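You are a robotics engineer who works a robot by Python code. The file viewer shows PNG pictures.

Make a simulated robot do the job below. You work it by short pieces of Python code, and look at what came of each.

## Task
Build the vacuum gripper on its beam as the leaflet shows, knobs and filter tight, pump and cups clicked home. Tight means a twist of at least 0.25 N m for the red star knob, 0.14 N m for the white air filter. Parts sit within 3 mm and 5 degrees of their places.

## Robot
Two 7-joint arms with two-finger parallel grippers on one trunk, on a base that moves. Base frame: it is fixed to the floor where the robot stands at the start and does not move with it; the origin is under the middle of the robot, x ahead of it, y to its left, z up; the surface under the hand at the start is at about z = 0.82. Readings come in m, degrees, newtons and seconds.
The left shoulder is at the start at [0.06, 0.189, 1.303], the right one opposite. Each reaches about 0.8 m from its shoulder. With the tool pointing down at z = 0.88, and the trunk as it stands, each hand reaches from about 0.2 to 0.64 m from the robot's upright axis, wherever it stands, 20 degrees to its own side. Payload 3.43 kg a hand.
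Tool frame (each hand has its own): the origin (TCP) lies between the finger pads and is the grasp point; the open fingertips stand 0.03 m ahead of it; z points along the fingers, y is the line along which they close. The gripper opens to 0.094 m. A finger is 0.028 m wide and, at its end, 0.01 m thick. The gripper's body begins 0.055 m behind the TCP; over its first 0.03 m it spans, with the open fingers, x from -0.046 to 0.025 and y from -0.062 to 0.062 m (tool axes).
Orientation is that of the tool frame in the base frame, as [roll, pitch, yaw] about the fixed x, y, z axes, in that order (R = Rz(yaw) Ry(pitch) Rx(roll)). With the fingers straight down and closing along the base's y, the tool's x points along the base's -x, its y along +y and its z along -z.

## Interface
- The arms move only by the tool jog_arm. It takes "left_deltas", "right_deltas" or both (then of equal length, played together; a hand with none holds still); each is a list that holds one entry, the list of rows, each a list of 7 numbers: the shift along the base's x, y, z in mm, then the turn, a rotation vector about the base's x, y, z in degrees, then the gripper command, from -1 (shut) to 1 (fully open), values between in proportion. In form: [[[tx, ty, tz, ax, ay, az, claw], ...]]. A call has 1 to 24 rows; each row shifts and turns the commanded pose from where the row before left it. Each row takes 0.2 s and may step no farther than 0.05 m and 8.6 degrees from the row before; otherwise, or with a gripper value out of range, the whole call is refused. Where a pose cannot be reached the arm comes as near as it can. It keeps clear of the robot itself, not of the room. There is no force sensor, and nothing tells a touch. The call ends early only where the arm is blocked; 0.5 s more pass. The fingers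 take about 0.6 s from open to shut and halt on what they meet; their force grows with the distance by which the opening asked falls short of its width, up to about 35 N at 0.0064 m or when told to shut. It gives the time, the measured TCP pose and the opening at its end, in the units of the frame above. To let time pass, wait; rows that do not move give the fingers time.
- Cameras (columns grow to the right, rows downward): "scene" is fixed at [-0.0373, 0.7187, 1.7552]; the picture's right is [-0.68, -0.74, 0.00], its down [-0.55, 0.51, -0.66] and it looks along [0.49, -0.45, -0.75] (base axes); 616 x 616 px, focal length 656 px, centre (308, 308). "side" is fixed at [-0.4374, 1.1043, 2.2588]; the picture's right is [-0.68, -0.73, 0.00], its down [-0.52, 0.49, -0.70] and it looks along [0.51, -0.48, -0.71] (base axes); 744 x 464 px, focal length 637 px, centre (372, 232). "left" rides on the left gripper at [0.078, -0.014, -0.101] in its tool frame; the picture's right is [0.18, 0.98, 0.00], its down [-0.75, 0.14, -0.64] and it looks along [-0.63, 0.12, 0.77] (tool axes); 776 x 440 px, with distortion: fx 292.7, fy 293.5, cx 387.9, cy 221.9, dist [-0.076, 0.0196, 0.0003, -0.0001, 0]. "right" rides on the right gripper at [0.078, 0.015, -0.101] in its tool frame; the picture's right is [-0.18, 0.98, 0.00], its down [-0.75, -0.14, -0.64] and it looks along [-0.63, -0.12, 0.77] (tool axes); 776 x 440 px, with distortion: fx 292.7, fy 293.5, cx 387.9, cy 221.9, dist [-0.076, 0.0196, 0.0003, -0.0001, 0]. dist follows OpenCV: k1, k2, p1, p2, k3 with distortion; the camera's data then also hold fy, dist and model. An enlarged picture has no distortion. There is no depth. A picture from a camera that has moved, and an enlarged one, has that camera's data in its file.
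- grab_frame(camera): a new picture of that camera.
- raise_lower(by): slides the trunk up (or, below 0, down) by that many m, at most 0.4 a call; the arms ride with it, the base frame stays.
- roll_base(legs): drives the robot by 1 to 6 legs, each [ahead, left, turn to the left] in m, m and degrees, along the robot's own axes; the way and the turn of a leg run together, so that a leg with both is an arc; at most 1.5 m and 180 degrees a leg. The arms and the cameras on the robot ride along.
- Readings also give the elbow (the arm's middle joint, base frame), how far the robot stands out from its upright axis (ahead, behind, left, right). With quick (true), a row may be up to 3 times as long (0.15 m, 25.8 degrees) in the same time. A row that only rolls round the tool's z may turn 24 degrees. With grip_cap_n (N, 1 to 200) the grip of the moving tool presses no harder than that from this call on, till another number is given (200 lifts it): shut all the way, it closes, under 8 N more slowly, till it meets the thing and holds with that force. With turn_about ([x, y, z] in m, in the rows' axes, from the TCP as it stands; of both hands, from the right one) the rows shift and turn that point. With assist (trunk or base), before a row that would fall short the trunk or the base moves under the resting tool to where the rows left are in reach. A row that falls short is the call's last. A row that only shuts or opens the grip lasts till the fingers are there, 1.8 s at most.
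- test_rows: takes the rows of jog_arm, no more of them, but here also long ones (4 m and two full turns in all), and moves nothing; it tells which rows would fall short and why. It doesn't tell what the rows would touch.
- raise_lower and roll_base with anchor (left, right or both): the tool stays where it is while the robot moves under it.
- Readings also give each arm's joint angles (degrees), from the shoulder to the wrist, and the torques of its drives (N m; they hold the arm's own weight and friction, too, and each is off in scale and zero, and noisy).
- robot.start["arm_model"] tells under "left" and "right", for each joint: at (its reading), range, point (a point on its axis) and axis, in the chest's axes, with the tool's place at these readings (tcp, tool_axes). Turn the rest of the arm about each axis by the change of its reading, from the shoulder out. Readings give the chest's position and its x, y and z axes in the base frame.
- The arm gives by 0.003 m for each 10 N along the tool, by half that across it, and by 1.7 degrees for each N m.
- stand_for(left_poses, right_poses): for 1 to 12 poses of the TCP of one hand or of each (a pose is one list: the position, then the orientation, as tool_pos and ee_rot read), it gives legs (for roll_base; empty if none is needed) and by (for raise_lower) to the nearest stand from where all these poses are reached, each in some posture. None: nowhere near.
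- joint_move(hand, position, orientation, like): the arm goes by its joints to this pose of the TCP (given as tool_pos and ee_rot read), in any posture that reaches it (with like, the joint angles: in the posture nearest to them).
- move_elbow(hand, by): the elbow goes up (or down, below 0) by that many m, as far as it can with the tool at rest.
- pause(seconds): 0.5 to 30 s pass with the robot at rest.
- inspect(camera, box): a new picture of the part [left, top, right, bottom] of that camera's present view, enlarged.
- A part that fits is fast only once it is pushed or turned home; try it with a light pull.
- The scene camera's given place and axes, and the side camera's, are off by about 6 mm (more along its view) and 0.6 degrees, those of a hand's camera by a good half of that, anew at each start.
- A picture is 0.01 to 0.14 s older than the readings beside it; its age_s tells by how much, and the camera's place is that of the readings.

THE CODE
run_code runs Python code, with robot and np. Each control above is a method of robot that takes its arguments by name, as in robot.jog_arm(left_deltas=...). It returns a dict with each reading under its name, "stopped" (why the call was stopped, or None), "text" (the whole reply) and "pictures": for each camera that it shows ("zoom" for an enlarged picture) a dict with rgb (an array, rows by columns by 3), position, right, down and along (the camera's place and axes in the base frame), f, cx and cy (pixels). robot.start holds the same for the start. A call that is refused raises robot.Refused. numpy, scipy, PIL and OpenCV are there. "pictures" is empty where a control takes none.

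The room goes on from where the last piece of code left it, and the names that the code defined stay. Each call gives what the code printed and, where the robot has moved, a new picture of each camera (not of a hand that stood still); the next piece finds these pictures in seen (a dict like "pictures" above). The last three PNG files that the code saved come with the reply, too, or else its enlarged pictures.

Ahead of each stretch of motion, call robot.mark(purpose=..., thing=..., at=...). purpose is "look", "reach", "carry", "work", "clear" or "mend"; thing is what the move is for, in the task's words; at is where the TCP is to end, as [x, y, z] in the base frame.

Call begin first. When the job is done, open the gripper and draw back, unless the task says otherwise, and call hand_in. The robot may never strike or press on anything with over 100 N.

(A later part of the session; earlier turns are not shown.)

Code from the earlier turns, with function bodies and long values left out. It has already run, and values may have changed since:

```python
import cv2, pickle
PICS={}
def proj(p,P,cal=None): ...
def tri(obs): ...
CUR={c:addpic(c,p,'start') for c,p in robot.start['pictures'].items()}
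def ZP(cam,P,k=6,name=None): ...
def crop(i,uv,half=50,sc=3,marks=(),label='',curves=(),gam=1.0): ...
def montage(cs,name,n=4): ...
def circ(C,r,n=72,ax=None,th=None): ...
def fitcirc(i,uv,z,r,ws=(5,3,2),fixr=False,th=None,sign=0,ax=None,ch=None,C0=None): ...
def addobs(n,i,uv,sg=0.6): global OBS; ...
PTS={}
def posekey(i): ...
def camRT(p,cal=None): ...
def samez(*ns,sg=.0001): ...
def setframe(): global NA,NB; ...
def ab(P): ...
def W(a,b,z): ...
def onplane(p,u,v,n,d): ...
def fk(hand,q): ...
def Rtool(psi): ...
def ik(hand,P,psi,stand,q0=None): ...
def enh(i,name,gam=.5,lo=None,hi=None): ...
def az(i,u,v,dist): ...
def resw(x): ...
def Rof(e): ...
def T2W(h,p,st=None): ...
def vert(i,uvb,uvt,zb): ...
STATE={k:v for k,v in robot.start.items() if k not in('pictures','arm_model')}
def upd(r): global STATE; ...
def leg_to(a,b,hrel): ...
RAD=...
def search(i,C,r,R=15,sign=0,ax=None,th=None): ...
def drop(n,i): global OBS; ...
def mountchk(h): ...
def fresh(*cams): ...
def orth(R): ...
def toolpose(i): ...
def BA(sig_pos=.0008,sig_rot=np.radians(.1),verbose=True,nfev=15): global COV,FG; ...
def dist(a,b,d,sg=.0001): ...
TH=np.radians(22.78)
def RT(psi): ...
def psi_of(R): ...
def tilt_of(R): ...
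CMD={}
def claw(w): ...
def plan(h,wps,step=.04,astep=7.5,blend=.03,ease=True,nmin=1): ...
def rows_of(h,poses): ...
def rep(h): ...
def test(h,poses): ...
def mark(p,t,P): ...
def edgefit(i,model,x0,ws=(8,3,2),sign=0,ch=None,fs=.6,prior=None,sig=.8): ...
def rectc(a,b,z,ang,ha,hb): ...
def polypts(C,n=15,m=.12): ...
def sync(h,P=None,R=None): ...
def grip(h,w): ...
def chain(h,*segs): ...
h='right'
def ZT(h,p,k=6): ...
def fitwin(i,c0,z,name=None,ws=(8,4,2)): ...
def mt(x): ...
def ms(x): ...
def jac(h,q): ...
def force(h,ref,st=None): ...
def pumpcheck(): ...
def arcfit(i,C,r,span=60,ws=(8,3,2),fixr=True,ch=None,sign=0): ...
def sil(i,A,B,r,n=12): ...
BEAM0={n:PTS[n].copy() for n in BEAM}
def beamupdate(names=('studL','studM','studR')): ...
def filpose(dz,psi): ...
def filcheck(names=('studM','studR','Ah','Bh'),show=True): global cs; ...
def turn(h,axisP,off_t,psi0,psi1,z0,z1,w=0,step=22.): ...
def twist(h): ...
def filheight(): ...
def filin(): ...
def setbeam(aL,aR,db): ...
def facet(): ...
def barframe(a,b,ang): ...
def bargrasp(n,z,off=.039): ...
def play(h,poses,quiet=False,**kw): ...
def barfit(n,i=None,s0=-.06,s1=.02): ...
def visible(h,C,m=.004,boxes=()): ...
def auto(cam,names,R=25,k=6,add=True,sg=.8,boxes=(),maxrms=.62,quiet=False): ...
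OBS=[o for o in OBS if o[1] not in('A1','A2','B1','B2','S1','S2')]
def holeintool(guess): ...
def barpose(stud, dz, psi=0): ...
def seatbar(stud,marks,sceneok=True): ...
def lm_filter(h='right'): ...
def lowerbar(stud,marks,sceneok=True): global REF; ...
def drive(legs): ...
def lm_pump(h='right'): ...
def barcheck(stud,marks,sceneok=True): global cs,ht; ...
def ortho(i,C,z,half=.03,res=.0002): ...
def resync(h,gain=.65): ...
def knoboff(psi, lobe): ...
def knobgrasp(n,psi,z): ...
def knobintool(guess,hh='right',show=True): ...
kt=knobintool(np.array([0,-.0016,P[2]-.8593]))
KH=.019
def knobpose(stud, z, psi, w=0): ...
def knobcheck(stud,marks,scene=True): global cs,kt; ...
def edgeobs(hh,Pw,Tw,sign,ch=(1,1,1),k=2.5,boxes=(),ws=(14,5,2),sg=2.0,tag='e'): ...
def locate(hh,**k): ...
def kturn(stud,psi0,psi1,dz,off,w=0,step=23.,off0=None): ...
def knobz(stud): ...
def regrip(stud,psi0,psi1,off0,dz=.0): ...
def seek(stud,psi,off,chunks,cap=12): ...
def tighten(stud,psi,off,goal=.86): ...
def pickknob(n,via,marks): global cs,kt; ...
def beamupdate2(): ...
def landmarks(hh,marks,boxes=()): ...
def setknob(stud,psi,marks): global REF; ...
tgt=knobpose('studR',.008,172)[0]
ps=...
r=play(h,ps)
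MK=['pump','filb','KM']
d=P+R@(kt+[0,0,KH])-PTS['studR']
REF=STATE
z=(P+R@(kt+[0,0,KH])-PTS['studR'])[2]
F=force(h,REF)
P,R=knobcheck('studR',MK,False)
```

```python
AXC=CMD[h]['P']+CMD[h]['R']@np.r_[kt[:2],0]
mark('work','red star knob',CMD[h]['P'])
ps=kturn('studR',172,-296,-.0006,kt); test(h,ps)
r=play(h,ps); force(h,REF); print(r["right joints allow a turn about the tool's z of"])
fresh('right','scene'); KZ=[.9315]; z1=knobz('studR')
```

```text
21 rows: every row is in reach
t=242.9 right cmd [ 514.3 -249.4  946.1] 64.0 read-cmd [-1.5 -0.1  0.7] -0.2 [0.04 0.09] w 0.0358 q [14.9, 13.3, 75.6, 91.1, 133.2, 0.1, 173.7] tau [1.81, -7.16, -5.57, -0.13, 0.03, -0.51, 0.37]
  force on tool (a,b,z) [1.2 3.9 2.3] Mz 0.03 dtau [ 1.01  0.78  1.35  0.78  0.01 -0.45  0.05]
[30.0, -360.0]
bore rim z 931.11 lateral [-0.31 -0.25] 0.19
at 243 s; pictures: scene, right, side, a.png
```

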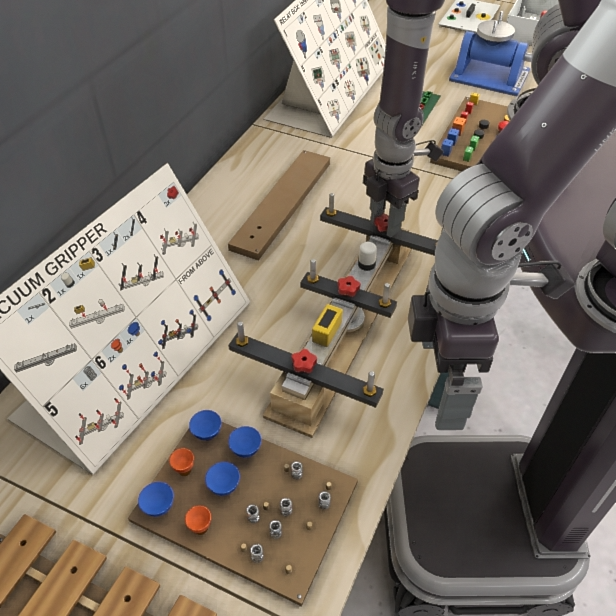

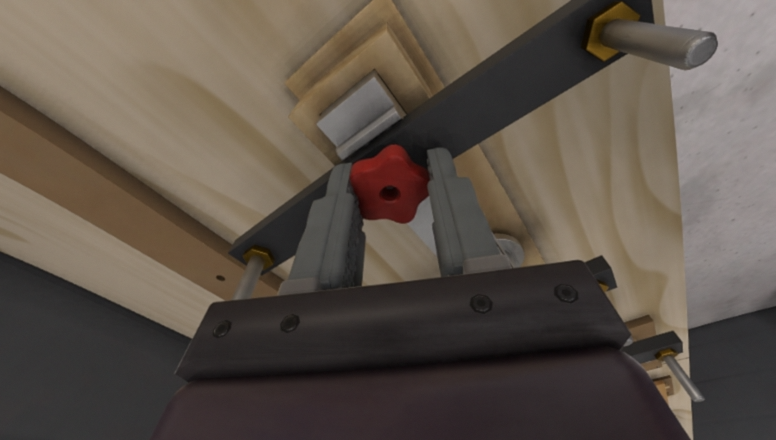

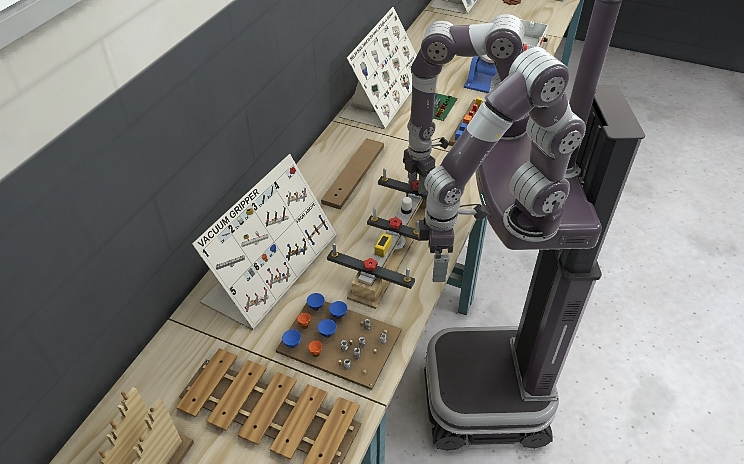

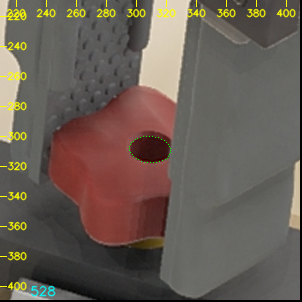

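```python
off=regrip('studR',-296,316,kt,dz=.002); assert abs(STATE['right_width']-.0359)<.0008
fresh('right'); cs=[]; k2=knobintool(np.r_[off[:2],.0157])
r=play(h,kturn('studR',316,-296,-.0025,off)); force(h,REF)
fresh('right','scene'); KZ=[z1-.002]; z2=knobz('studR')
assert twist(h)[0]<.55
off=regrip('studR',-296,316,off,dz=.0015); assert abs(STATE['right_width']-.0359)<.0008
fresh('right'); cs=[]; k2=knobintool(np.r_[off[:2],.0157])
psi,hit=seek('studR',316,off,(345,14,10,10,12,12),cap=14)
if hit: psi=tighten('studR',psi,off,goal=.82)
fresh('right','scene'); rep(h)
```

```text
t=250.2 right cmd [ 514.5 -251.8  948.1] -44.0 read-cmd [-0.7 -0.2  1.9] 0.1 [ 0.01 -0.42] w 0.0358 q [15.0, 14.4, 74.6, 91.4, -131.9, 0.5, -173.6] tau [1.14, -8.35, -7.41, -1.2, 0.0, 0.09, 0.45]
knob bore in tool [ 0.77  1.88 15.7 ] r 4.27 0.17
t=256.3 right cmd [ 517.2 -251.3  945.6] 64.0 read-cmd [-2.2 -1.1  1.9] -0.3 [0.27 0.31] w 0.0358 q [15.5, 13.5, 76.7, 89.5, 146.3, 0.1, 160.1] tau [1.4, -5.83, -5.01, 0.46, -0.07, -0.39, 0.37]
  force on tool (a,b,z) [2.3 2.3 4.7] Mz -0.02 dtau [ 0.6   2.11  1.91  1.37 -0.09 -0.33  0.05]
bore rim z 928.85 lateral [-0.04 -0.03] 0.19
t=263.6 right cmd [ 516.9 -249.3  947.1] -44.0 read-cmd [-0.6 -0.8  3.8] 0.1 [ 0.15 -0.28] w 0.0361 q [15.0, 14.6, 74.3, 91.1, -131.9, 0.3, -173.5] tau [1.1, -7.28, -6.29, -0.36, 0.09, -0.08, 0.43]
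knob bore in tool [ 3.11 -1.25 15.7 ] r 4.24 0.48
-29 (0.43, -0.08, 3.6, 36.7) 0.0363
-43 (0.56, -0.05, 6.7, 47.8) 0.0363
-45.5 (0.57, 0.04, 4.3, 52.4) 0.036
-48.0 (0.34, 0.23, 4.2, 54.5) 0.036
-50.5 (0.61, 0.15, 4.6, 56.4) 0.036
-53.0 (0.66, 0.07, 5.7, 57.7) 0.036
-55.5 (0.74, 0.1, 6.4, 59.3) 0.036
t=270.2 right cmd [ 517.1 -249.6  945.7] -55.5 read-cmd [ 0.1 -1.   4.1] 0.6 [ 0.45 -0.29] w 0.036 q [14.8, 19.1, 69.6, 94.0, 6.4, -3.0, 59.3] tau [0.72, -7.06, -5.41, 0.17, 0.1, 0.24, 0.74]
at 270 s; pictures: scene, right, side, a.png
```

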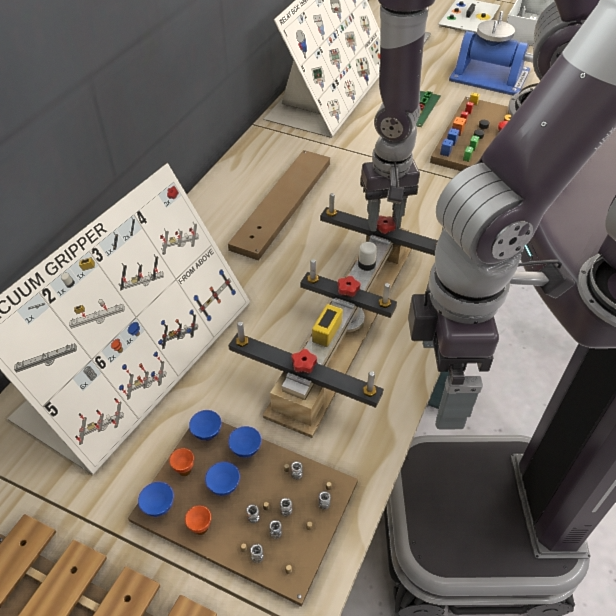

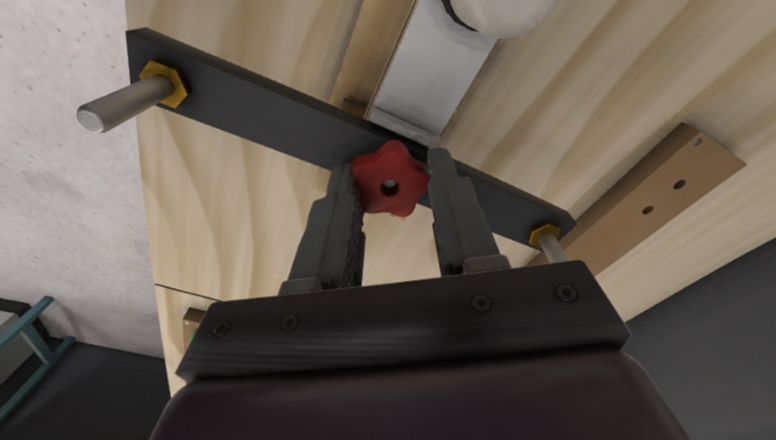

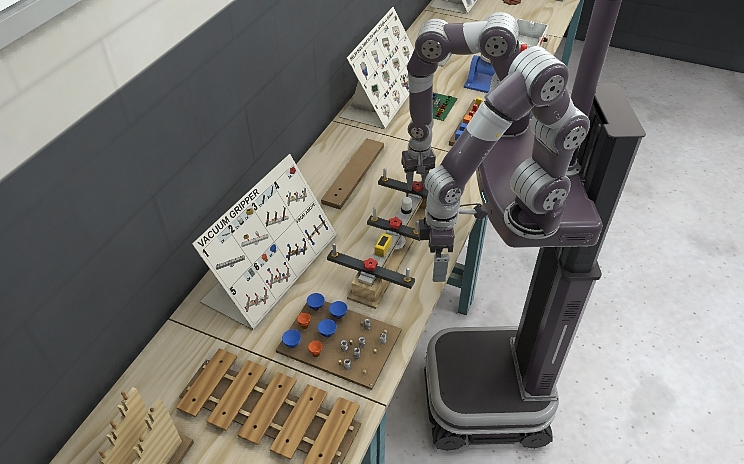

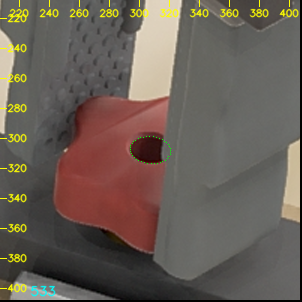

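```python
psi=tighten('studR',psi,off,goal=.85)
fresh('right','scene'); rep(h); KZ=[.928]; knobz('studR')
```

```text
-58.0 (0.78, 0.14, 7.1, 61.3) 0.036
-60.5 (0.86, 0.29, 5.0, 65.7) 0.036
t=271.5 right cmd [ 517.2 -249.7  945.7] -60.5 read-cmd [ 0.1 -1.   4. ] 0.5 [ 0.29 -0.3 ] w 0.036 q [14.9, 18.6, 70.3, 93.7, 5.0, -2.8, 65.7] tau [0.37, -7.13, -4.61, 0.01, 0.29, 0.2, 0.86]
bore rim z 927.64 lateral [-0.29 -0.23] 0.15
at 271 s; pictures: scene, right, side, a.png
```

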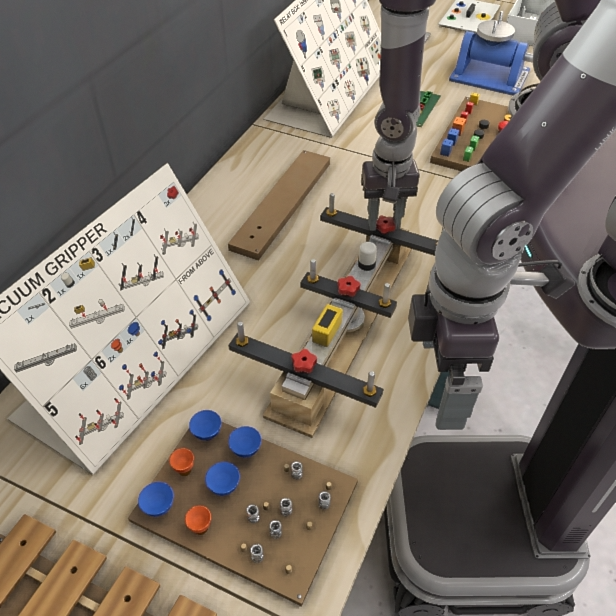

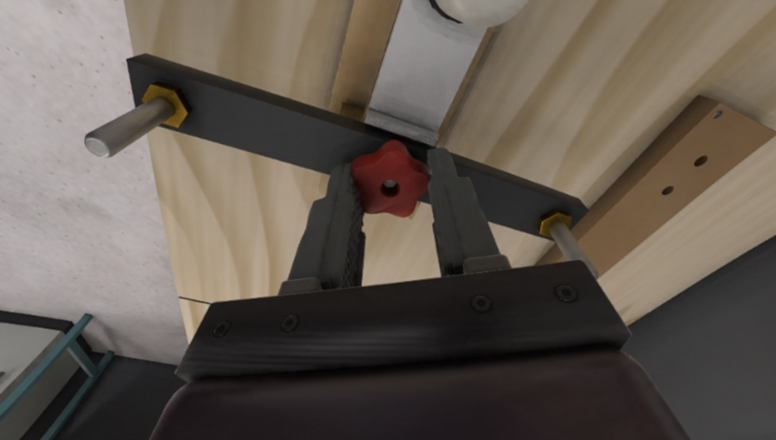

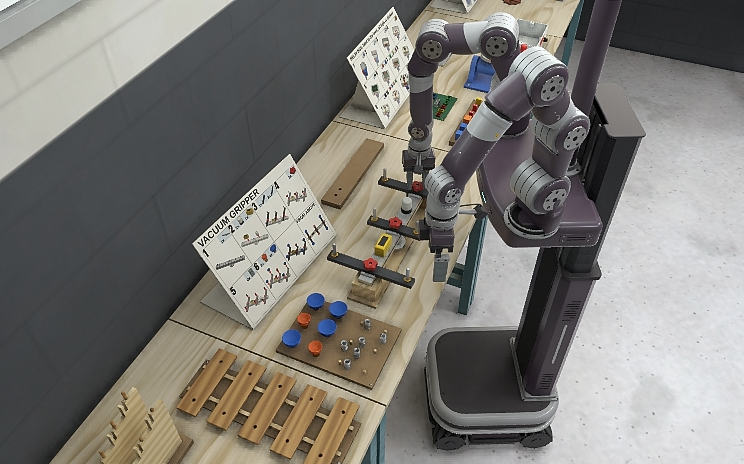

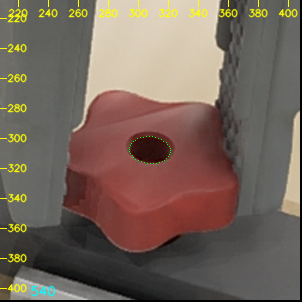

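```python
locate('right'); resync(h,.7)
S3=(.114,-.115,np.degrees(TH)-10,1.303)
for hh,n,P_,ps_ in [('left','b4',(.62,.382,.884),0),('left','farR',(.627,-.25,1.04),0),('left','nearL',(.403,.109,1.04),0),('left','nearR',(.403,-.25,1.0),0),('left','s2',(.405,.274,.876),0),('right','nearR',(.403,-.25,1.0),0),('right','farR',(.627,-.25,1.04),0)]:
    print(hh,n,ik(hh,W(*P_),np.degrees(TH)+ps_,S3))
mark('clear','red star knob',W(.60,-.26,1.06))
play(h,grip(h,.054),quiet=True,grip_cap_n=200)
ps=plan(h,[(CMD[h]['P']+[0,0,.065],-52,.058),(W(.60,-.262,1.06),25,.07)],blend=.02,step=.03,astep=8.2); test(h,ps)
play(h,ps)
leg=leg_to(.114,-.115,-10); print(leg)
mark('reach','spring',W(.453,.12,1.197))
r=drive([leg])
```

```text
locate right [ 516.92 -250.49  949.47] -59.99 [ 0.28 -0.23] sd [0.6  0.57 0.58] res [] []
resync right [-0.26 -0.78  3.72] [-0.11 -0.35  0.51]
left b4 (array([ 48.,  87.,  10.,  39.,  -0.,  44., -38.]), 0.0, 0.526)
left farR (array([-26.,  61.,  10.,  61.,   0.,  48.,  36.]), 0.0, 0.524)
left nearL (array([ 24.,  35.,  12., 146.,  -0., -13., -14.]), 0.0, 0.204)
left nearR (array([-47.,  49.,  10., 108.,   0.,  13.,  57.]), 0.0, 0.368)
left s2 (array([ 57.,  70.,  10., 111.,   0., -11., -47.]), 0.0, 0.293)
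right nearR (array([-23.,  45.,  10., 130.,   0.,  -5.,  13.]), 0.0, 0.271)
right farR (array([-17.,  56.,  10.,  74.,  -0.,  41.,   7.]), 0.0, 0.492)
14 rows: every row is in reach
t=275.6 right cmd [ 600. -262. 1060.] 25.0 read-cmd [-0.9  0.   1.1] -0.4 [0.27 0.12] w 0.0699 q [20.1, 16.1, 43.1, 102.8, 0.6, 17.7, -19.6] tau [1.23, -9.72, -7.59, -1.91, -0.12, -0.08, 0.42]
[-0.03517282941616032, 0.03667595689234496, -35.72]
['time: 277.7', 'robot x, y, heading: [0.1424, -0.0634, 13.7]', 'chest position: [0.149, -0.0656, 1.3083]']
locate left [ 447.45  124.14 1197.15] -9.1 [-0.14 -0.04] sd [0.57 0.58 0.57] res [] []
locate right [ 416.49 -466.03 1059.94] -10.19 [ 0.29 -0.  ] sd [0.58 0.58 0.58] res [] []
at 278 s; pictures: scene, right, left, side
```

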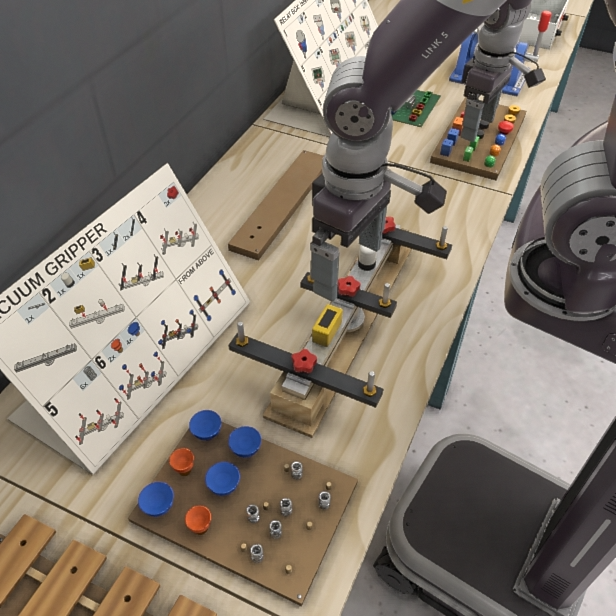

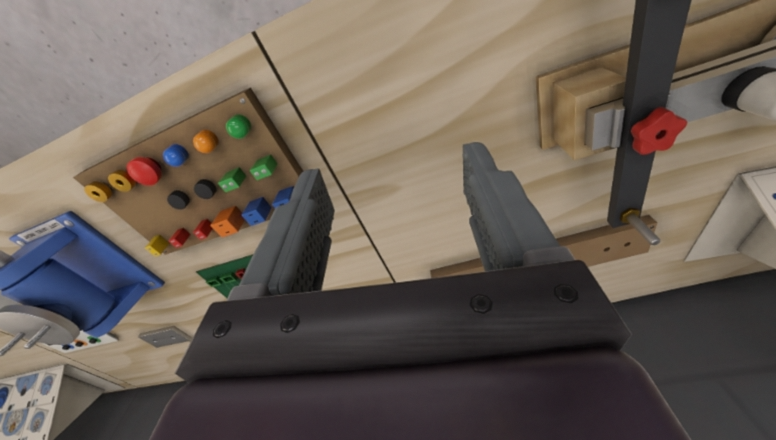

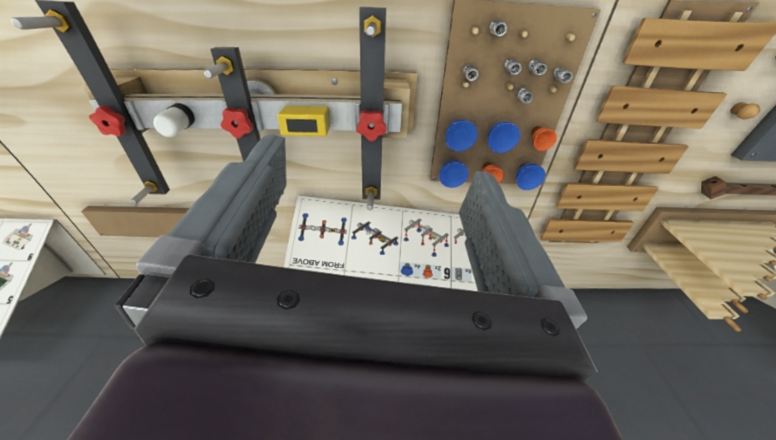

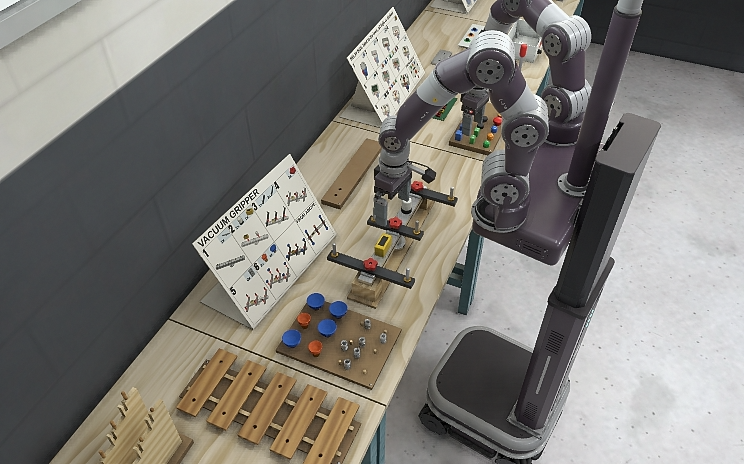

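```python
OBSOLD=list(OBS)
beamupdate2()
BEAM0['KR']=np.r_[BEAM0['studR'][:2],.9281]; RAD['KR']=.0043; PTS['KR']=np.r_[PTS['studR'][:2],.9281]
cs=[]
auto('left',['g1','g2','g4','g5','g6','b1','b2','b3','b4','o2','dome','tscr','KL','KM','KR'],R=15); P,R=locate('left')
auto('right',['KR','th1','pscr'],R=20); locate('right')
montage([cv2.resize(c,(100,100)) for c in cs],'a.png',9)
POST={'LN':(-.112,'studL'),'LF':(.112,'studL'),'MN':(-.068,'studM'),'MF':(.068,'studM'),'RN':(-.112,'studR'),'RF':(.112,'studR')}
for n,(da,s_) in POST.items(): PTS[n]=np.r_[(PTS[s_]+NA*da)[:2],.9565]
def postsil(cam,n,z0=.918,z1=.952,k=6,r=.004,ws=(8,3,2)):
    C=PTS[n]; i=ZP(cam,np.r_[C[:2],(z0+z1)/2],k); t=camRT(PICS[i])[1]; v=(t-C)*[1,1,0]; v/=np.linalg.norm(v); w=np.cross([0,0,1.],v)
    m=lambda x:sil(i,np.r_[C[:2],z0]+w*x[0]/1e3,np.r_[C[:2],z1]+w*x[0]/1e3,x[1]/1e3,20)
    x,rms,q=edgefit(i,m,[0,r*1e3],ws=ws,prior=lambda x:[(x[1]-r*1e3)/.15])
    cs.append(crop(i,proj(i,np.r_[C[:2],(z0+z1)/2]),half=int(max(50,np.ptp(q,axis=0).max()*.8)),sc=2,curves=[q,proj(i,circ(C,.003,n=20))],label=n+cam[:2])); return w,x[0]/1e3,x[1],rms
cs=[]
for n,cams in [('LN',['scene','left']),('LF',['scene','left']),('MN',['scene','left']),('RN',['scene','left']),('RF',['left','right'])]:
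    o=[postsil(c,n) for c in cams]; A=np.array([q[0][:2] for q in o]); d=np.linalg.lstsq(A,[q[1] for q in o],rcond=None)[0]
    print(n,[(round(q[1]*1e3,2),round(q[2],2),round(q[3],2)) for q in o],'shift',(ab(np.r_[d,0])*1e3).round(2)[:2],'cond',round(np.linalg.cond(A),1))
montage([cv2.resize(c,(200,200)) for c in cs],'b.png',5)
```

```text
beam shift at pump [ 0.04 -0.01] 0.24 at filter [-0.17  0.01] 0.13
left g1#547 rms 0.19 d[ 0.8 -0.9]; g2#548 rms 0.19 d[ 0.8 -1. ]; g4#549 rms 0.27 d[ 0.8 -1.1]; g5#550 rms 0.32 d[ 0.7 -1.1]; g6#551 rms 0.22 d[ 0.8 -1.2]; b1#552 rms 0.43 d[ 0.6 -0.9]; b2#553 rms 0.25 d[ 0.7 -0.7]; b3#554 rms 0.25 d[ 0.7 -0.8]; b4#555 rms 0.45 d[ 0.4 -1. ]; o2#556 rms 0.25 d[ 0.6 -1. ]; dome#557 rms 0.21 d[ 1.1 -0.8]; tscr#558 rms 0.56 d[ 0.9 -1.4]; KL#559 rms 0.23 d[ 0.9 -0.5]; KM#560 rms 0.24 d[ 1.1 -0.6]; KR#561 rms 0.20 d[ 1.2 -0.8]
locate left [ 446.76  124.43 1197.52] -9.13 [-0.19  0.04] sd [0.33 0.28 0.15] res [('g1', 0.1), ('g2', 0.2), ('g4', 0.2), ('g5', 0.2), ('g6', 0.0), ('b1', 0.6), ('b2', 0.2), ('b3', 0.3), ('b4', 0.3), ('o2', 0.2), ('dome', 0.4), ('tscr', 0.5), ('KL', 0.5), ('KM', 0.2), ('KR', 0.2)] []
right KR#562 rms 0.21 d[-0.8 -1.3]
locate right [ 416.64 -465.47 1060.44] -10.18 [0.32 0.05] sd [0.38 0.53 0.49] res [('KR', 0.2)] []
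LN [(np.float64(-0.81), np.float64(4.96), 0.15), (np.float64(0.15), np.float64(3.91), 0.27)] shift [ 1.02 -0.65] cond 2.2
LF [(np.float64(0.27), np.float64(4.99), 0.18), (np.float64(0.98), np.float64(4.98), 0.24)] shift [ 0.35 -1.  ] cond 2.0
MN [(np.float64(-0.05), np.float64(4.98), 0.21), (np.float64(0.64), np.float64(4.2), 0.5)] shift [ 1.55 -5.58] cond 16.7
RN [(np.float64(0.56), np.float64(4.9), 0.01), (np.float64(-0.25), np.float64(4.21), 0.11)] shift [  1.25 -10.83] cond 26.9
RF [(np.float64(0.65), np.float64(4.96), 0.01), (np.float64(-0.27), np.float64(5.0), 0.04)] shift [-0.7  -0.13] cond 1.0
at 278 s; pictures: a.png, b.png
```

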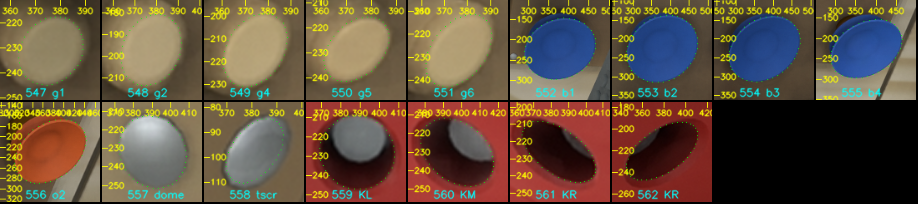

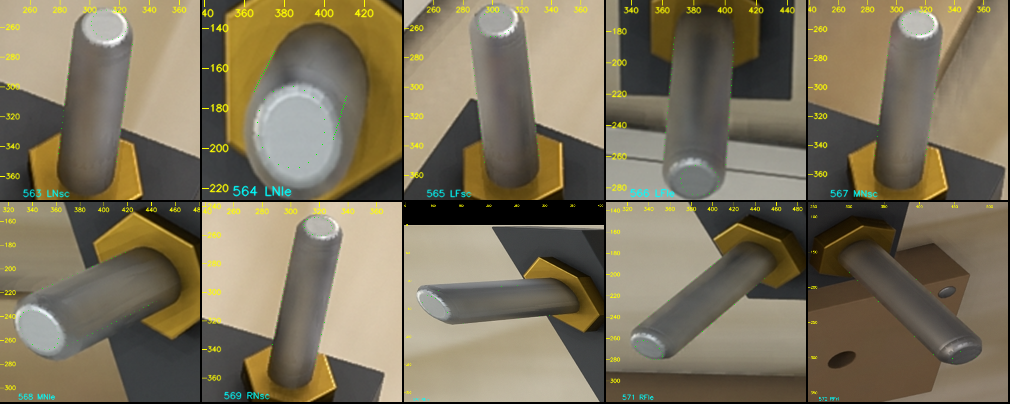

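```python
def postfit(cam,n,zn=.9130,show=True,k=6,ws=(8,3,2),z1=.950,foot=True):
    C=PTS[n]; dist=np.linalg.norm(C-PICS[CUR[cam]]['position']); k=min(k,max(1.5,300/(.055*PICS[CUR[cam]]['f']/dist)))
    i=ZP(cam,np.r_[C[:2],.930],k); t=camRT(PICS[i])[1]-C; a0=np.arctan2(t[1],t[0]); th=a0+np.radians(np.linspace(-75,75,30))
    mf=lambda x:(circ(np.r_[C[:2]+x/1e3,zn],.005,th=th),np.stack([-np.sin(th),np.cos(th),0*th],1))
    x,rms,q=edgefit(i,mf,[0,0],ws=ws,ch=[1,0,-1]); Cf=np.r_[C[:2]+x/1e3,zn]
    v=t*[1,1,0]/np.linalg.norm(t[:2]); w=np.cross([0,0,1.],v)
    m=lambda y:sil(i,np.r_[Cf[:2],zn+.002]+w*y[0]/1e3,np.r_[Cf[:2],z1]+w*y[0]/1e3,.005,20)
    y,rms2,q2=edgefit(i,m,[0],ws=(3,2))
    if show: cs.append(cv2.resize(crop(i,proj(i,np.r_[C[:2],.933]),half=int(max(50,np.ptp(np.vstack([q,q2]),axis=0).max()*.8)),sc=2,curves=[q,q2,proj(i,circ(np.r_[Cf[:2],C[2]],.0033,n=20))],label=n+cam[:2]),(220,220)))
    return dict(i=i,C=Cf,uv=proj(i,Cf),rms=rms,lat=y[0],rms2=rms2)
cs=[]
for n,cams in [('LN',['scene','left']),('LF',['scene','left']),('MN',['scene','left']),('RN',['scene','left']),('RF',['left','right'])]:
    o=[postfit(c,n) for c in cams]; Pt,e=tri([(q['i'],*q['uv']) for q in o])
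    print(n,[((ab(q['C'])-ab(PTS[n]))[:2].__mul__(1e3).round(2),round(q['rms'],2),round(q['lat'],2)) for q in o],'tri',(ab(Pt)*1e3).round(2),e)
montage(cs,'b.png',5)
```

```text
LN [(array([ 0.9 , -0.17]), 0.19, np.float64(-0.0)), (array([0.85, 0.64]), 0.22, np.float64(0.03))] tri [403.97 110.05 914.26] [0.03, 0.03]
LF [(array([ 0.91, -1.84]), 0.12, np.float64(0.01)), (array([ 1.08, -1.06]), 0.17, np.float64(0.04))] tri [627.61 108.34 914.18] [0.04, 0.04]
MN [(array([ 0.38, -1.09]), 0.26, np.float64(0.03)), (array([ 0.36, -0.62]), 0.21, np.float64(0.0))] tri [447.29 -70.23 914.25] [0.01, 0.01]
RN [(array([-0.28, -1.79]), 0.22, np.float64(-0.01)), (array([-0.35, -1.51]), 0.16, np.float64(0.0))] tri [ 402.67 -250.19  914.42] [0.05, 0.05]
RF [(array([-0.15, -0.97]), 0.07, np.float64(-0.01)), (array([0.42, 0.66]), 0.24, np.float64(0.03))] tri [ 626.45 -250.11  913.94] [0.04, 0.04]
at 278 s; pictures: b.png
```

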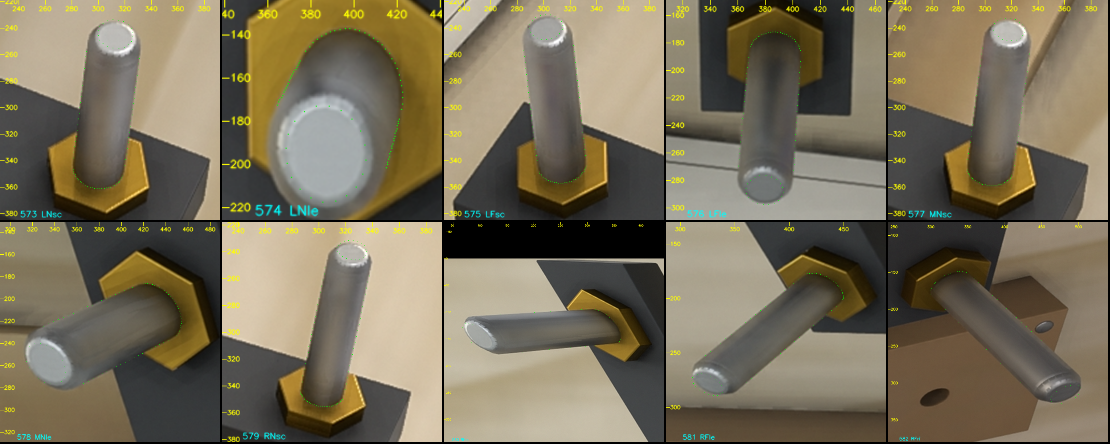

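```python
ZN=.9142
for n,v in {'LN':(403.97,110.05),'LF':(627.61,108.34),'MN':(447.29,-70.23),'RN':(402.67,-250.19),'RF':(626.45,-250.11),'MF':(583.2,-70.2)}.items(): PTS[n]=W(v[0]/1e3,v[1]/1e3,.9562)
def cylsil(i,C,z0,z1,r,ws=(6,3),sig=1.2,ch=None):
    t=camRT(PICS[i])[1]; v=(t-C)*[1,1,0]; v/=np.linalg.norm(v); w=np.cross([0,0,1.],v)
    m=lambda x:sil(i,np.r_[C[:2],z0]+w*x[0]/1e3,np.r_[C[:2],z1]+w*x[0]/1e3,x[1]/1e3,40)
    x,rms,q=edgefit(i,m,[0,r*1e3],ws=ws,sig=sig,ch=ch,fs=1.5); return w,x[0]/1e3,x[1],rms,q
cs=[]
for n in['s1','s2','s3','s4','s5','s6']:
    o=[]
    for cam in('scene','left'):
        i=ZP(cam,PTS[n]-[0,0,.012],6); q=cylsil(i,PTS[n],.834,.856,.0082,ch=[-1,0,1]); o.append(q); cs.append(crop(i,proj(i,PTS[n]-[0,0,.012]),half=75,sc=1.2,curves=[q[4]],label=n))
    q=cylsil(26,PTS[n],.834,.856,.0082,ch=[-1,0,1]); o.append(q)
    A=np.array([q[0][:2] for q in o]); b_=[q[1] for q in o]; d=np.linalg.lstsq(A,b_,rcond=None)[0]
    PTS[n]=PTS[n]+np.r_[d,0]; print(n,[(round(q[1]*1e3,2),round(q[2],2)) for q in o],'res',((A@d-b_)*1e3).round(2),(ab(PTS[n])*1e3).round(1))
montage(cs,'a.png',6)
left=['s1','s2','s3','s4','s5','s6']
for n in list(left):
    left.remove(n); out=[]
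    for ps_ in range(0,121,15):
        Rr=RT(ps_); g=[]
        for m_,r_ in [(k,.0085) for k in left]+[(k,.025) for k in('b2','b3')]+[('o2',.018)]:
            d=np.abs(Rr.T@(PTS[m_]-PTS[n]))[:2]-[.014,.0245]; g.append(np.linalg.norm(np.maximum(d,0))-r_)
        out.append((ps_,round(min(g)*1e3)))
    print(n,out)
```

```text
s1 [(np.float64(0.19), np.float64(8.19)), (np.float64(-0.52), np.float64(8.25)), (np.float64(-0.82), np.float64(7.52))] res [-0.07 -0.15  0.14] [462.1 247.9 858.4]
s2 [(np.float64(0.29), np.float64(8.09)), (np.float64(-0.22), np.float64(8.26)), (np.float64(-0.64), np.float64(7.78))] res [-0.11 -0.2   0.13] [404.6 273.9 858.4]
s3 [(np.float64(-0.32), np.float64(8.23)), (np.float64(-0.37), np.float64(8.18)), (np.float64(-0.53), np.float64(8.06))] res [ 0.01  0.03 -0.03] [450.9 306.8 858.3]
s4 [(np.float64(0.41), np.float64(7.64)), (np.float64(-0.21), np.float64(8.21)), (np.float64(-0.12), np.float64(8.17))] res [-0.01 -0.02  0.02] [488.8 335.7 858.4]
s5 [(np.float64(-0.35), np.float64(8.06)), (np.float64(-0.25), np.float64(8.16)), (np.float64(-0.31), np.float64(8.13))] res [ 0.02  0.06 -0.05] [449.4 342.9 858.3]
s6 [(np.float64(-0.27), np.float64(7.97)), (np.float64(-0.21), np.float64(7.95)), (np.float64(-0.04), np.float64(8.15))] res [ 0.04  0.14 -0.12] [456.9 383.9 858.3]
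s1 [(0, 26), (15, 27), (30, 24), (45, 23), (60, 26), (75, 29), (90, 27), (105, 27), (120, 31)]
s2 [(0, 25), (15, 31), (30, 34), (45, 33), (60, 29), (75, 23), (90, 20), (105, 21), (120, 24)]
s3 [(0, 3), (15, 2), (30, 0), (45, 2), (60, 8), (75, 12), (90, 12), (105, 12), (120, 10)]
s4 [(0, 17), (15, 14), (30, 8), (45, 4), (60, 5), (75, 7), (90, 6), (105, 4), (120, 5)]
s5 [(0, 8), (15, 5), (30, 6), (45, 12), (60, 17), (75, 19), (90, 19), (105, 15), (120, 9)]
s6 [(0, 61), (15, 57), (30, 52), (45, 48), (60, 47), (75, 48), (90, 50), (105, 48), (120, 47)]
at 278 s; pictures: a.png
```

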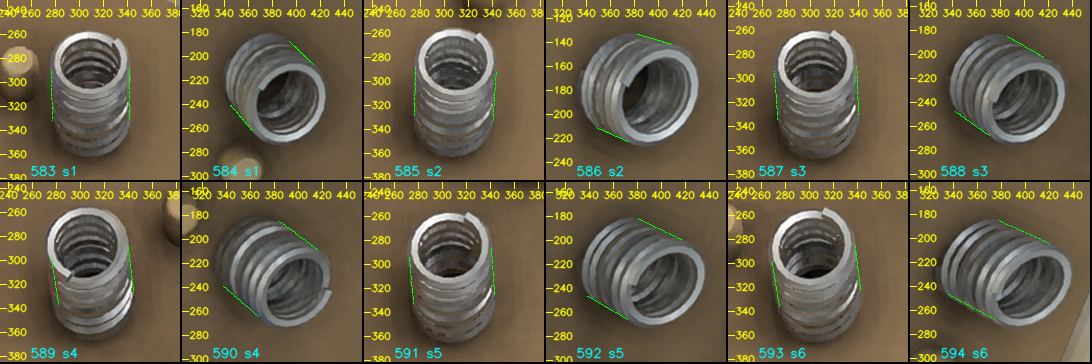

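```python
h='left'
P,R=toolpose(CUR['left']); CMD[h]['P']=P; CMD[h]['R']=R
P,R=toolpose(CUR['right']); CMD['right']['P']=P; CMD['right']['R']=R
LKEYS=[2,[o[0] for o in OBS if PICS[o[0]]['cam']=='left' and 70<o[0]<90][0],CUR['left']]
tgt=np.r_[PTS['s1'][:2],.9005]
ps=chain(h,lambda:plan(h,[(W(.46,.235,1.0),62,.045),(tgt+[0,0,.014],75,.034)],blend=.04,step=.036,astep=8.2),lambda:plan(h,[(tgt,None,None)],step=.006,ease=False)); test(h,ps)
mark('reach','spring',tgt)
play(h,ps); fresh('left','scene')
cs=[]; TM=['g1','g2','g3','g4','g5','g6','b1','b2','b3','o2','tscr','dome']
auto('left',TM); P,R=locate('left'); montage([cv2.resize(c,(120,120)) for c in cs],'a.png',9)
```

```text
16 rows: every row is in reach
t=281.9 left cmd [462.1 247.9 900.5] 75.0 read-cmd [-2.3  2.2  0. ] 0.0 [0.03 0.1 ] w 0.0342 q [45.1, 48.6, 41.4, 88.2, -0.4, 1.6, 39.3] tau [-0.14, -12.95, -6.87, -0.92, 0.02, -0.05, 0.0]
left g2#597 rms 0.30 d[0.5 0.5]; g3#598 rms 0.67 d[0.3 0.2] REJ; b1#599 rms 0.53 d[-0.5  0.4]; b2#600 rms 0.70 d[0.  0.6] REJ
locate left [460.6  248.91 901.31] 74.93 [0.03 0.03] sd [0.27 0.2  0.2 ] res [('g2', 0.1), ('b1', 0.3)] []
at 282 s; pictures: scene, left, side, a.png
```

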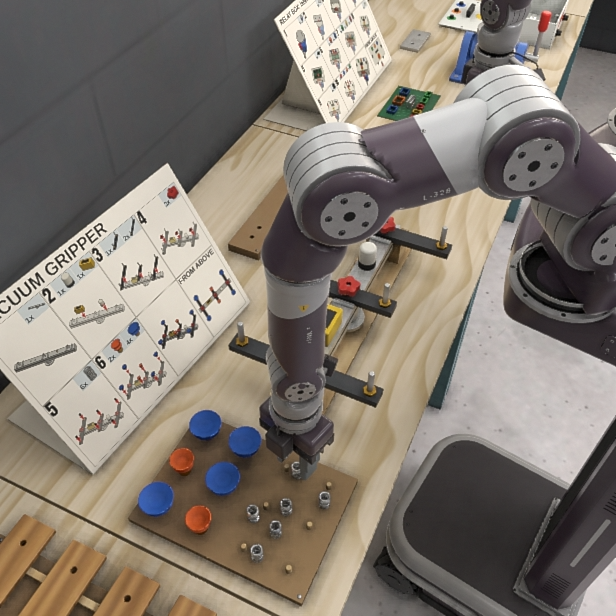

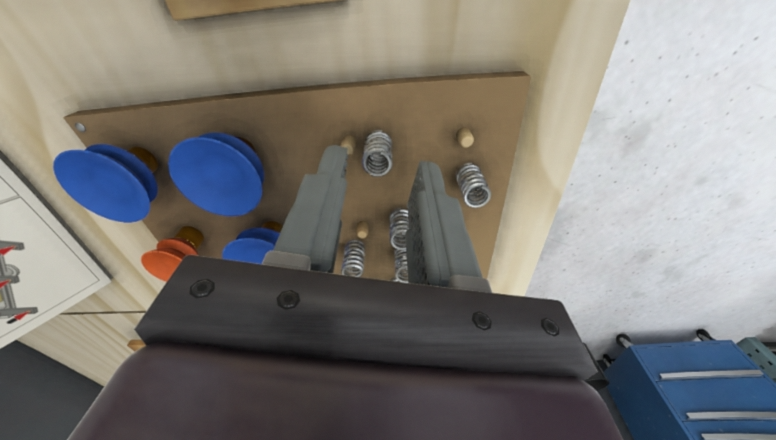

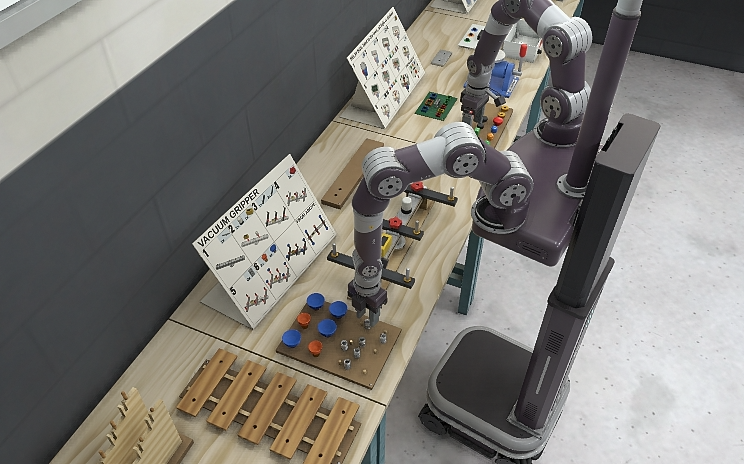

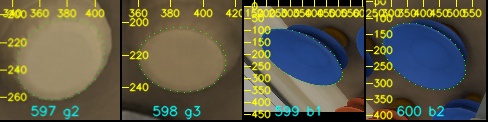

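```python
cs=[]; auto('left',['g3','b2'],maxrms=.95); P,R=locate('left')
cs=[]
for n,k in(('b1',2.6),('o1',3.5)):
    C=PTS[n]; i=ZP('left',C-[0,0,.015],k)
    prof=[(.8683,RAD[n]),(.8314,.008),(.8474,.008),(.8544,.02 if n=='b1' else .0144)]
    cs.append(crop(i,proj(i,C-[0,0,.015]),half=200,sc=1.2,gam=.6,curves=[proj(i,circ(np.r_[C[:2],z],r_)) for z,r_ in prof]))
i=ZP('left',PTS['s1']-[0,0,.012],5)
cs.append(crop(i,proj(i,PTS['s1']-[0,0,.012]),half=160,sc=1.5,curves=[proj(i,circ(np.r_[PTS['s1'][:2],z],.0082)) for z in(.8314,.8584)]))
montage(cs,'b.png',3)
resync(h,.7); g=np.r_[PTS['s1'][:2],.876]
play(h,chain(h,lambda:plan(h,[(g,75,.027)],step=.009),lambda:grip(h,0)),grip_cap_n=12); fresh('left','scene')
cs=[]; auto('left',TM,maxrms=.95); P,R=locate('left')
print('spring in tool',R.T@(PTS['s1']-P)*1e3)
i=ZT('left',[0,0,.03],4)
montage([crop(i,proj(i,P+R@[0,0,.03]),half=160,sc=1.5,curves=[proj(i,circ(np.r_[PTS['s1'][:2],z],.0082)) for z in(.8314,.8584)])],'a.png')
```

```text
left g3#601 rms 0.50 d[0.1 0. ]; b2#602 rms 0.22 d[0.2 0. ]
locate left [460.56 248.93 901.26] 74.92 [0.04 0.04] sd [0.23 0.18 0.18] res [('g2', 0.0), ('b1', 0.6), ('g3', 0.2), ('b2', 0.4)] []
resync left [-1.53  0.98  0.76] [ 0.05 -0.02 -0.08]
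t=284.7 left cmd [462.1 247.9 876. ] 75.0 read-cmd [-1.5 -0.1 -0.3] 0.0 [0.03 0.1 ] w 0.0158 q [44.9, 53.7, 41.7, 83.7, -1.6, 0.7, 40.7] tau [0.22, -13.3, -6.8, -0.85, -0.06, -0.1, -0.05]
left g2#608 rms 0.43 d[0.  0.7]; b1#609 rms 0.31 d[-1.5  0.1]; b2#610 rms 0.34 d[-0.8  0.5]
locate left [461.5  248.42 874.97] 74.98 [0.03 0.11] sd [0.22 0.16 0.17] res [('g2', 0.1), ('b1', 0.4), ('b2', 0.5)] []
spring in tool [ 0.3385 -0.6899 16.6172]
at 285 s; pictures: scene, left, side, b.png, a.png
```

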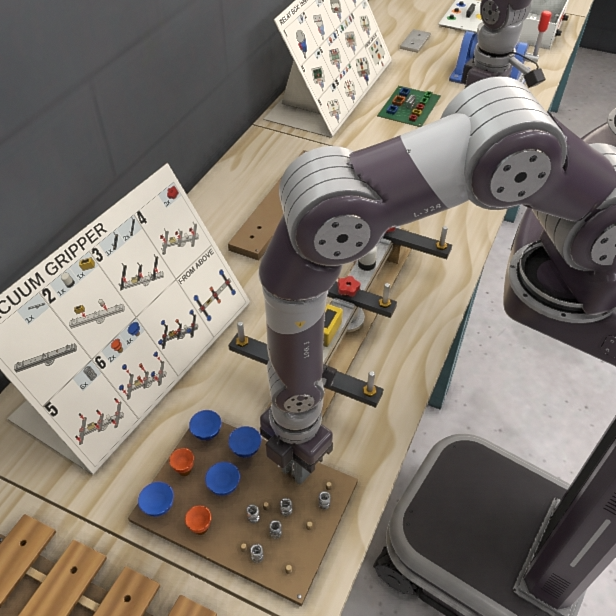

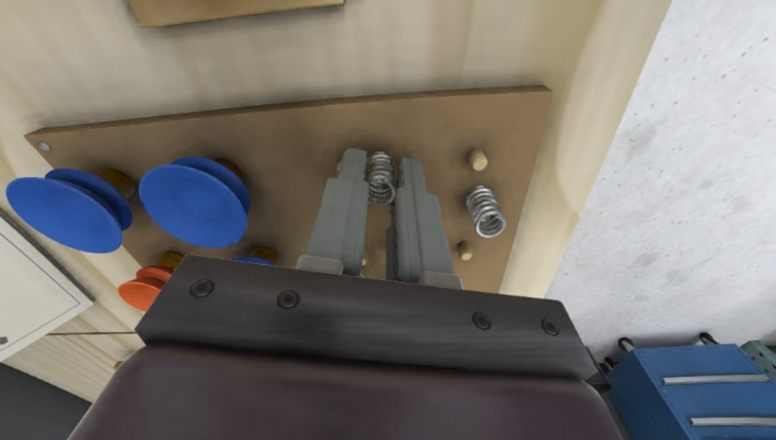

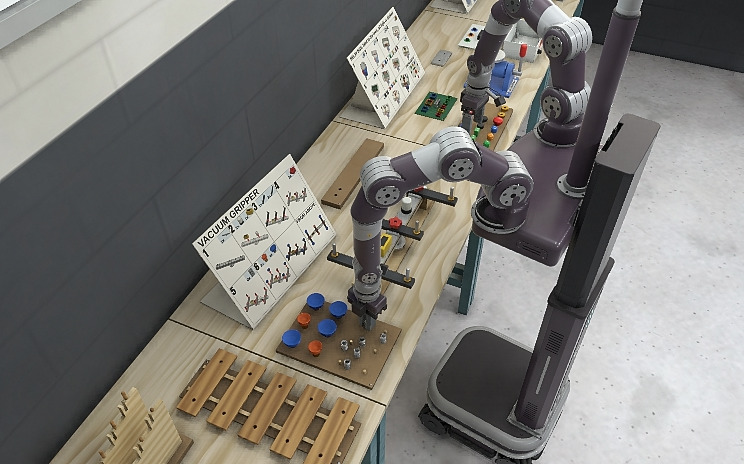

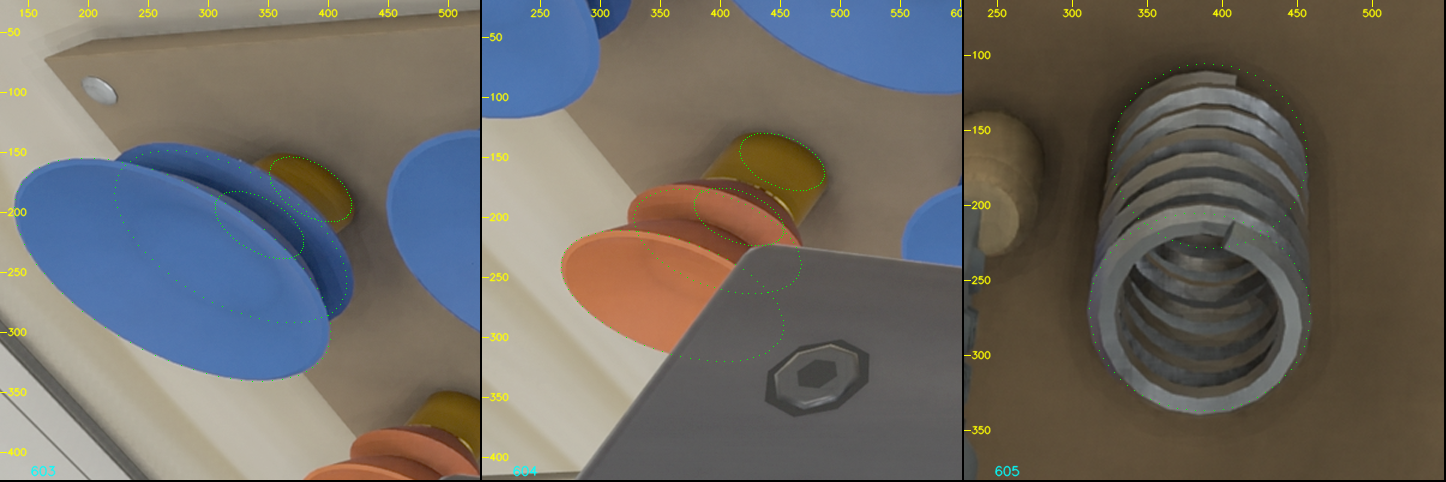

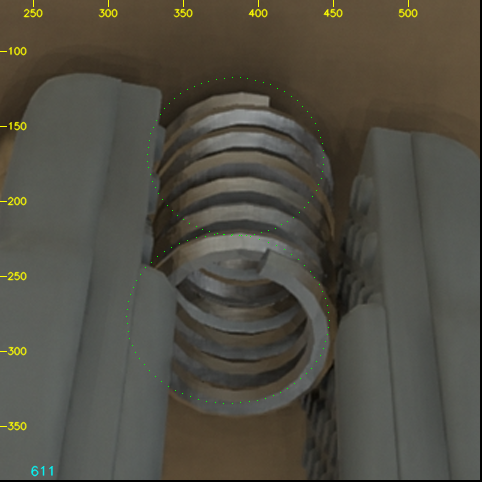

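```python
SL=.027
def springfit(st,show=True):
    P,R=toolpose(CUR['left']); i=ZT('left',st+[0,0,.012],4); out=[];cu=[]
    for z,a0,sp in((st[2],180,55),(st[2]+SL,0,45)):
        th=np.radians(a0+np.linspace(-sp,sp,30))
        m=lambda x:(P+(np.array([x[0]/1e3,x[1]/1e3,z])+.0082*np.stack([np.cos(th),np.sin(th),0*th],1))@R.T,np.stack([-np.sin(th),np.cos(th),0*th],1)@R.T)
        x,rms,q=edgefit(i,m,[st[0]*1e3,0],ws=(9,4,2),prior=lambda x:[x[1]/.2]); out.append(x[0]); cu.append(q)
    cs.append(cv2.resize(crop(i,proj(i,P+R@(st+[0,0,.012])),half=150,sc=1,curves=cu),(220,220))); print('spring x top,bottom',np.round(out,2)); return out
def postcheck(n,tip,others=(),marks=()):
    """tip: the held part's lower end in the tool frame"""
    landmarks('left',list(marks),[([-.009,-.009,.01],[.009,.009,.045])]); 
    for m_ in (n,)+tuple(others):
        if m_!=n and not visible('left',np.r_[PTS[m_][:2],ZN],.006): continue
        o=postfit('left',m_,zn=ZN,z1=.935,ws=(14,4,2)); PTS[m_+'f']=np.r_[PTS[m_][:2],ZN]
        if o['rms']<.6: addobs(m_+'f',o['i'],o['uv'],1.)
        else: print(m_,'poor',o['rms'])
    P,R=locate('left'); d=(ab(P+R@tip)-ab(PTS[n]))*1e3; print('lower end - post tip',d.round(2)); return P,R,d
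cs=[]; st=np.array([0,0,P[2]-.8593]); x=springfit(st); st[0]=x[0]/1e3
def partpose(n,tip,z,psi,w=0):
    R=RT(psi); return (np.r_[PTS[n][:2],z]-R@tip,R,w)
CMD[h]['P'][2]=P[2]
tip=st+[0,0,SL]; tgt=partpose('RF',tip,.9635,75)[0]
ps=chain(h,lambda:plan(h,[(CMD[h]['P']+[0,0,.09],75,None),(W(.48,.19,1.025),75,None),(W(.615,-.225,1.03),75,None),(tgt+[0,0,.012],75,None)],blend=.03,step=.038),lambda:plan(h,[(tgt,None,None)],step=.006,ease=False)); test(h,ps)
mark('carry','spring',tgt)
play(h,ps); fresh('left','scene')
springfit(st); P,R,d=postcheck('RF',tip,('RN','MF'),['KR','th1','pscr']); montage([cv2.resize(c,(200,200)) for c in cs],'a.png',8)
```

```text
spring x top,bottom [-0.19 -0.56]
22 rows: every row is in reach
t=290.1 left cmd [ 626.4 -250.3 1006.2] 75.0 read-cmd [-1.   0.1 -1.1] 0.0 [0.05 0.19] w 0.0157 q [-27.0, 63.7, 14.9, 55.0, -0.2, 46.3, 111.2] tau [0.23, -18.06, -10.34, -4.14, 0.0, -0.07, 0.0]
spring x top,bottom [ 0.   -0.56]
left KR#616 rms 0.24 d[-1.   0.1]; th1#617 rms 0.22 d[-1.6 -0.1]; pscr#618 rms 0.52 d[-1.5 -0.4]
locate left [ 625.99 -249.62 1005.72] 74.93 [-0.   0.2] sd [0.23 0.23 0.15] res [('KR', 0.9), ('th1', 0.3), ('pscr', 0.5), ('RFf', 0.5), ('RNf', 1.7)] []
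lower end - post tip [-0.41  0.82  6.85]
at 290 s; pictures: scene, left, side, a.png
```

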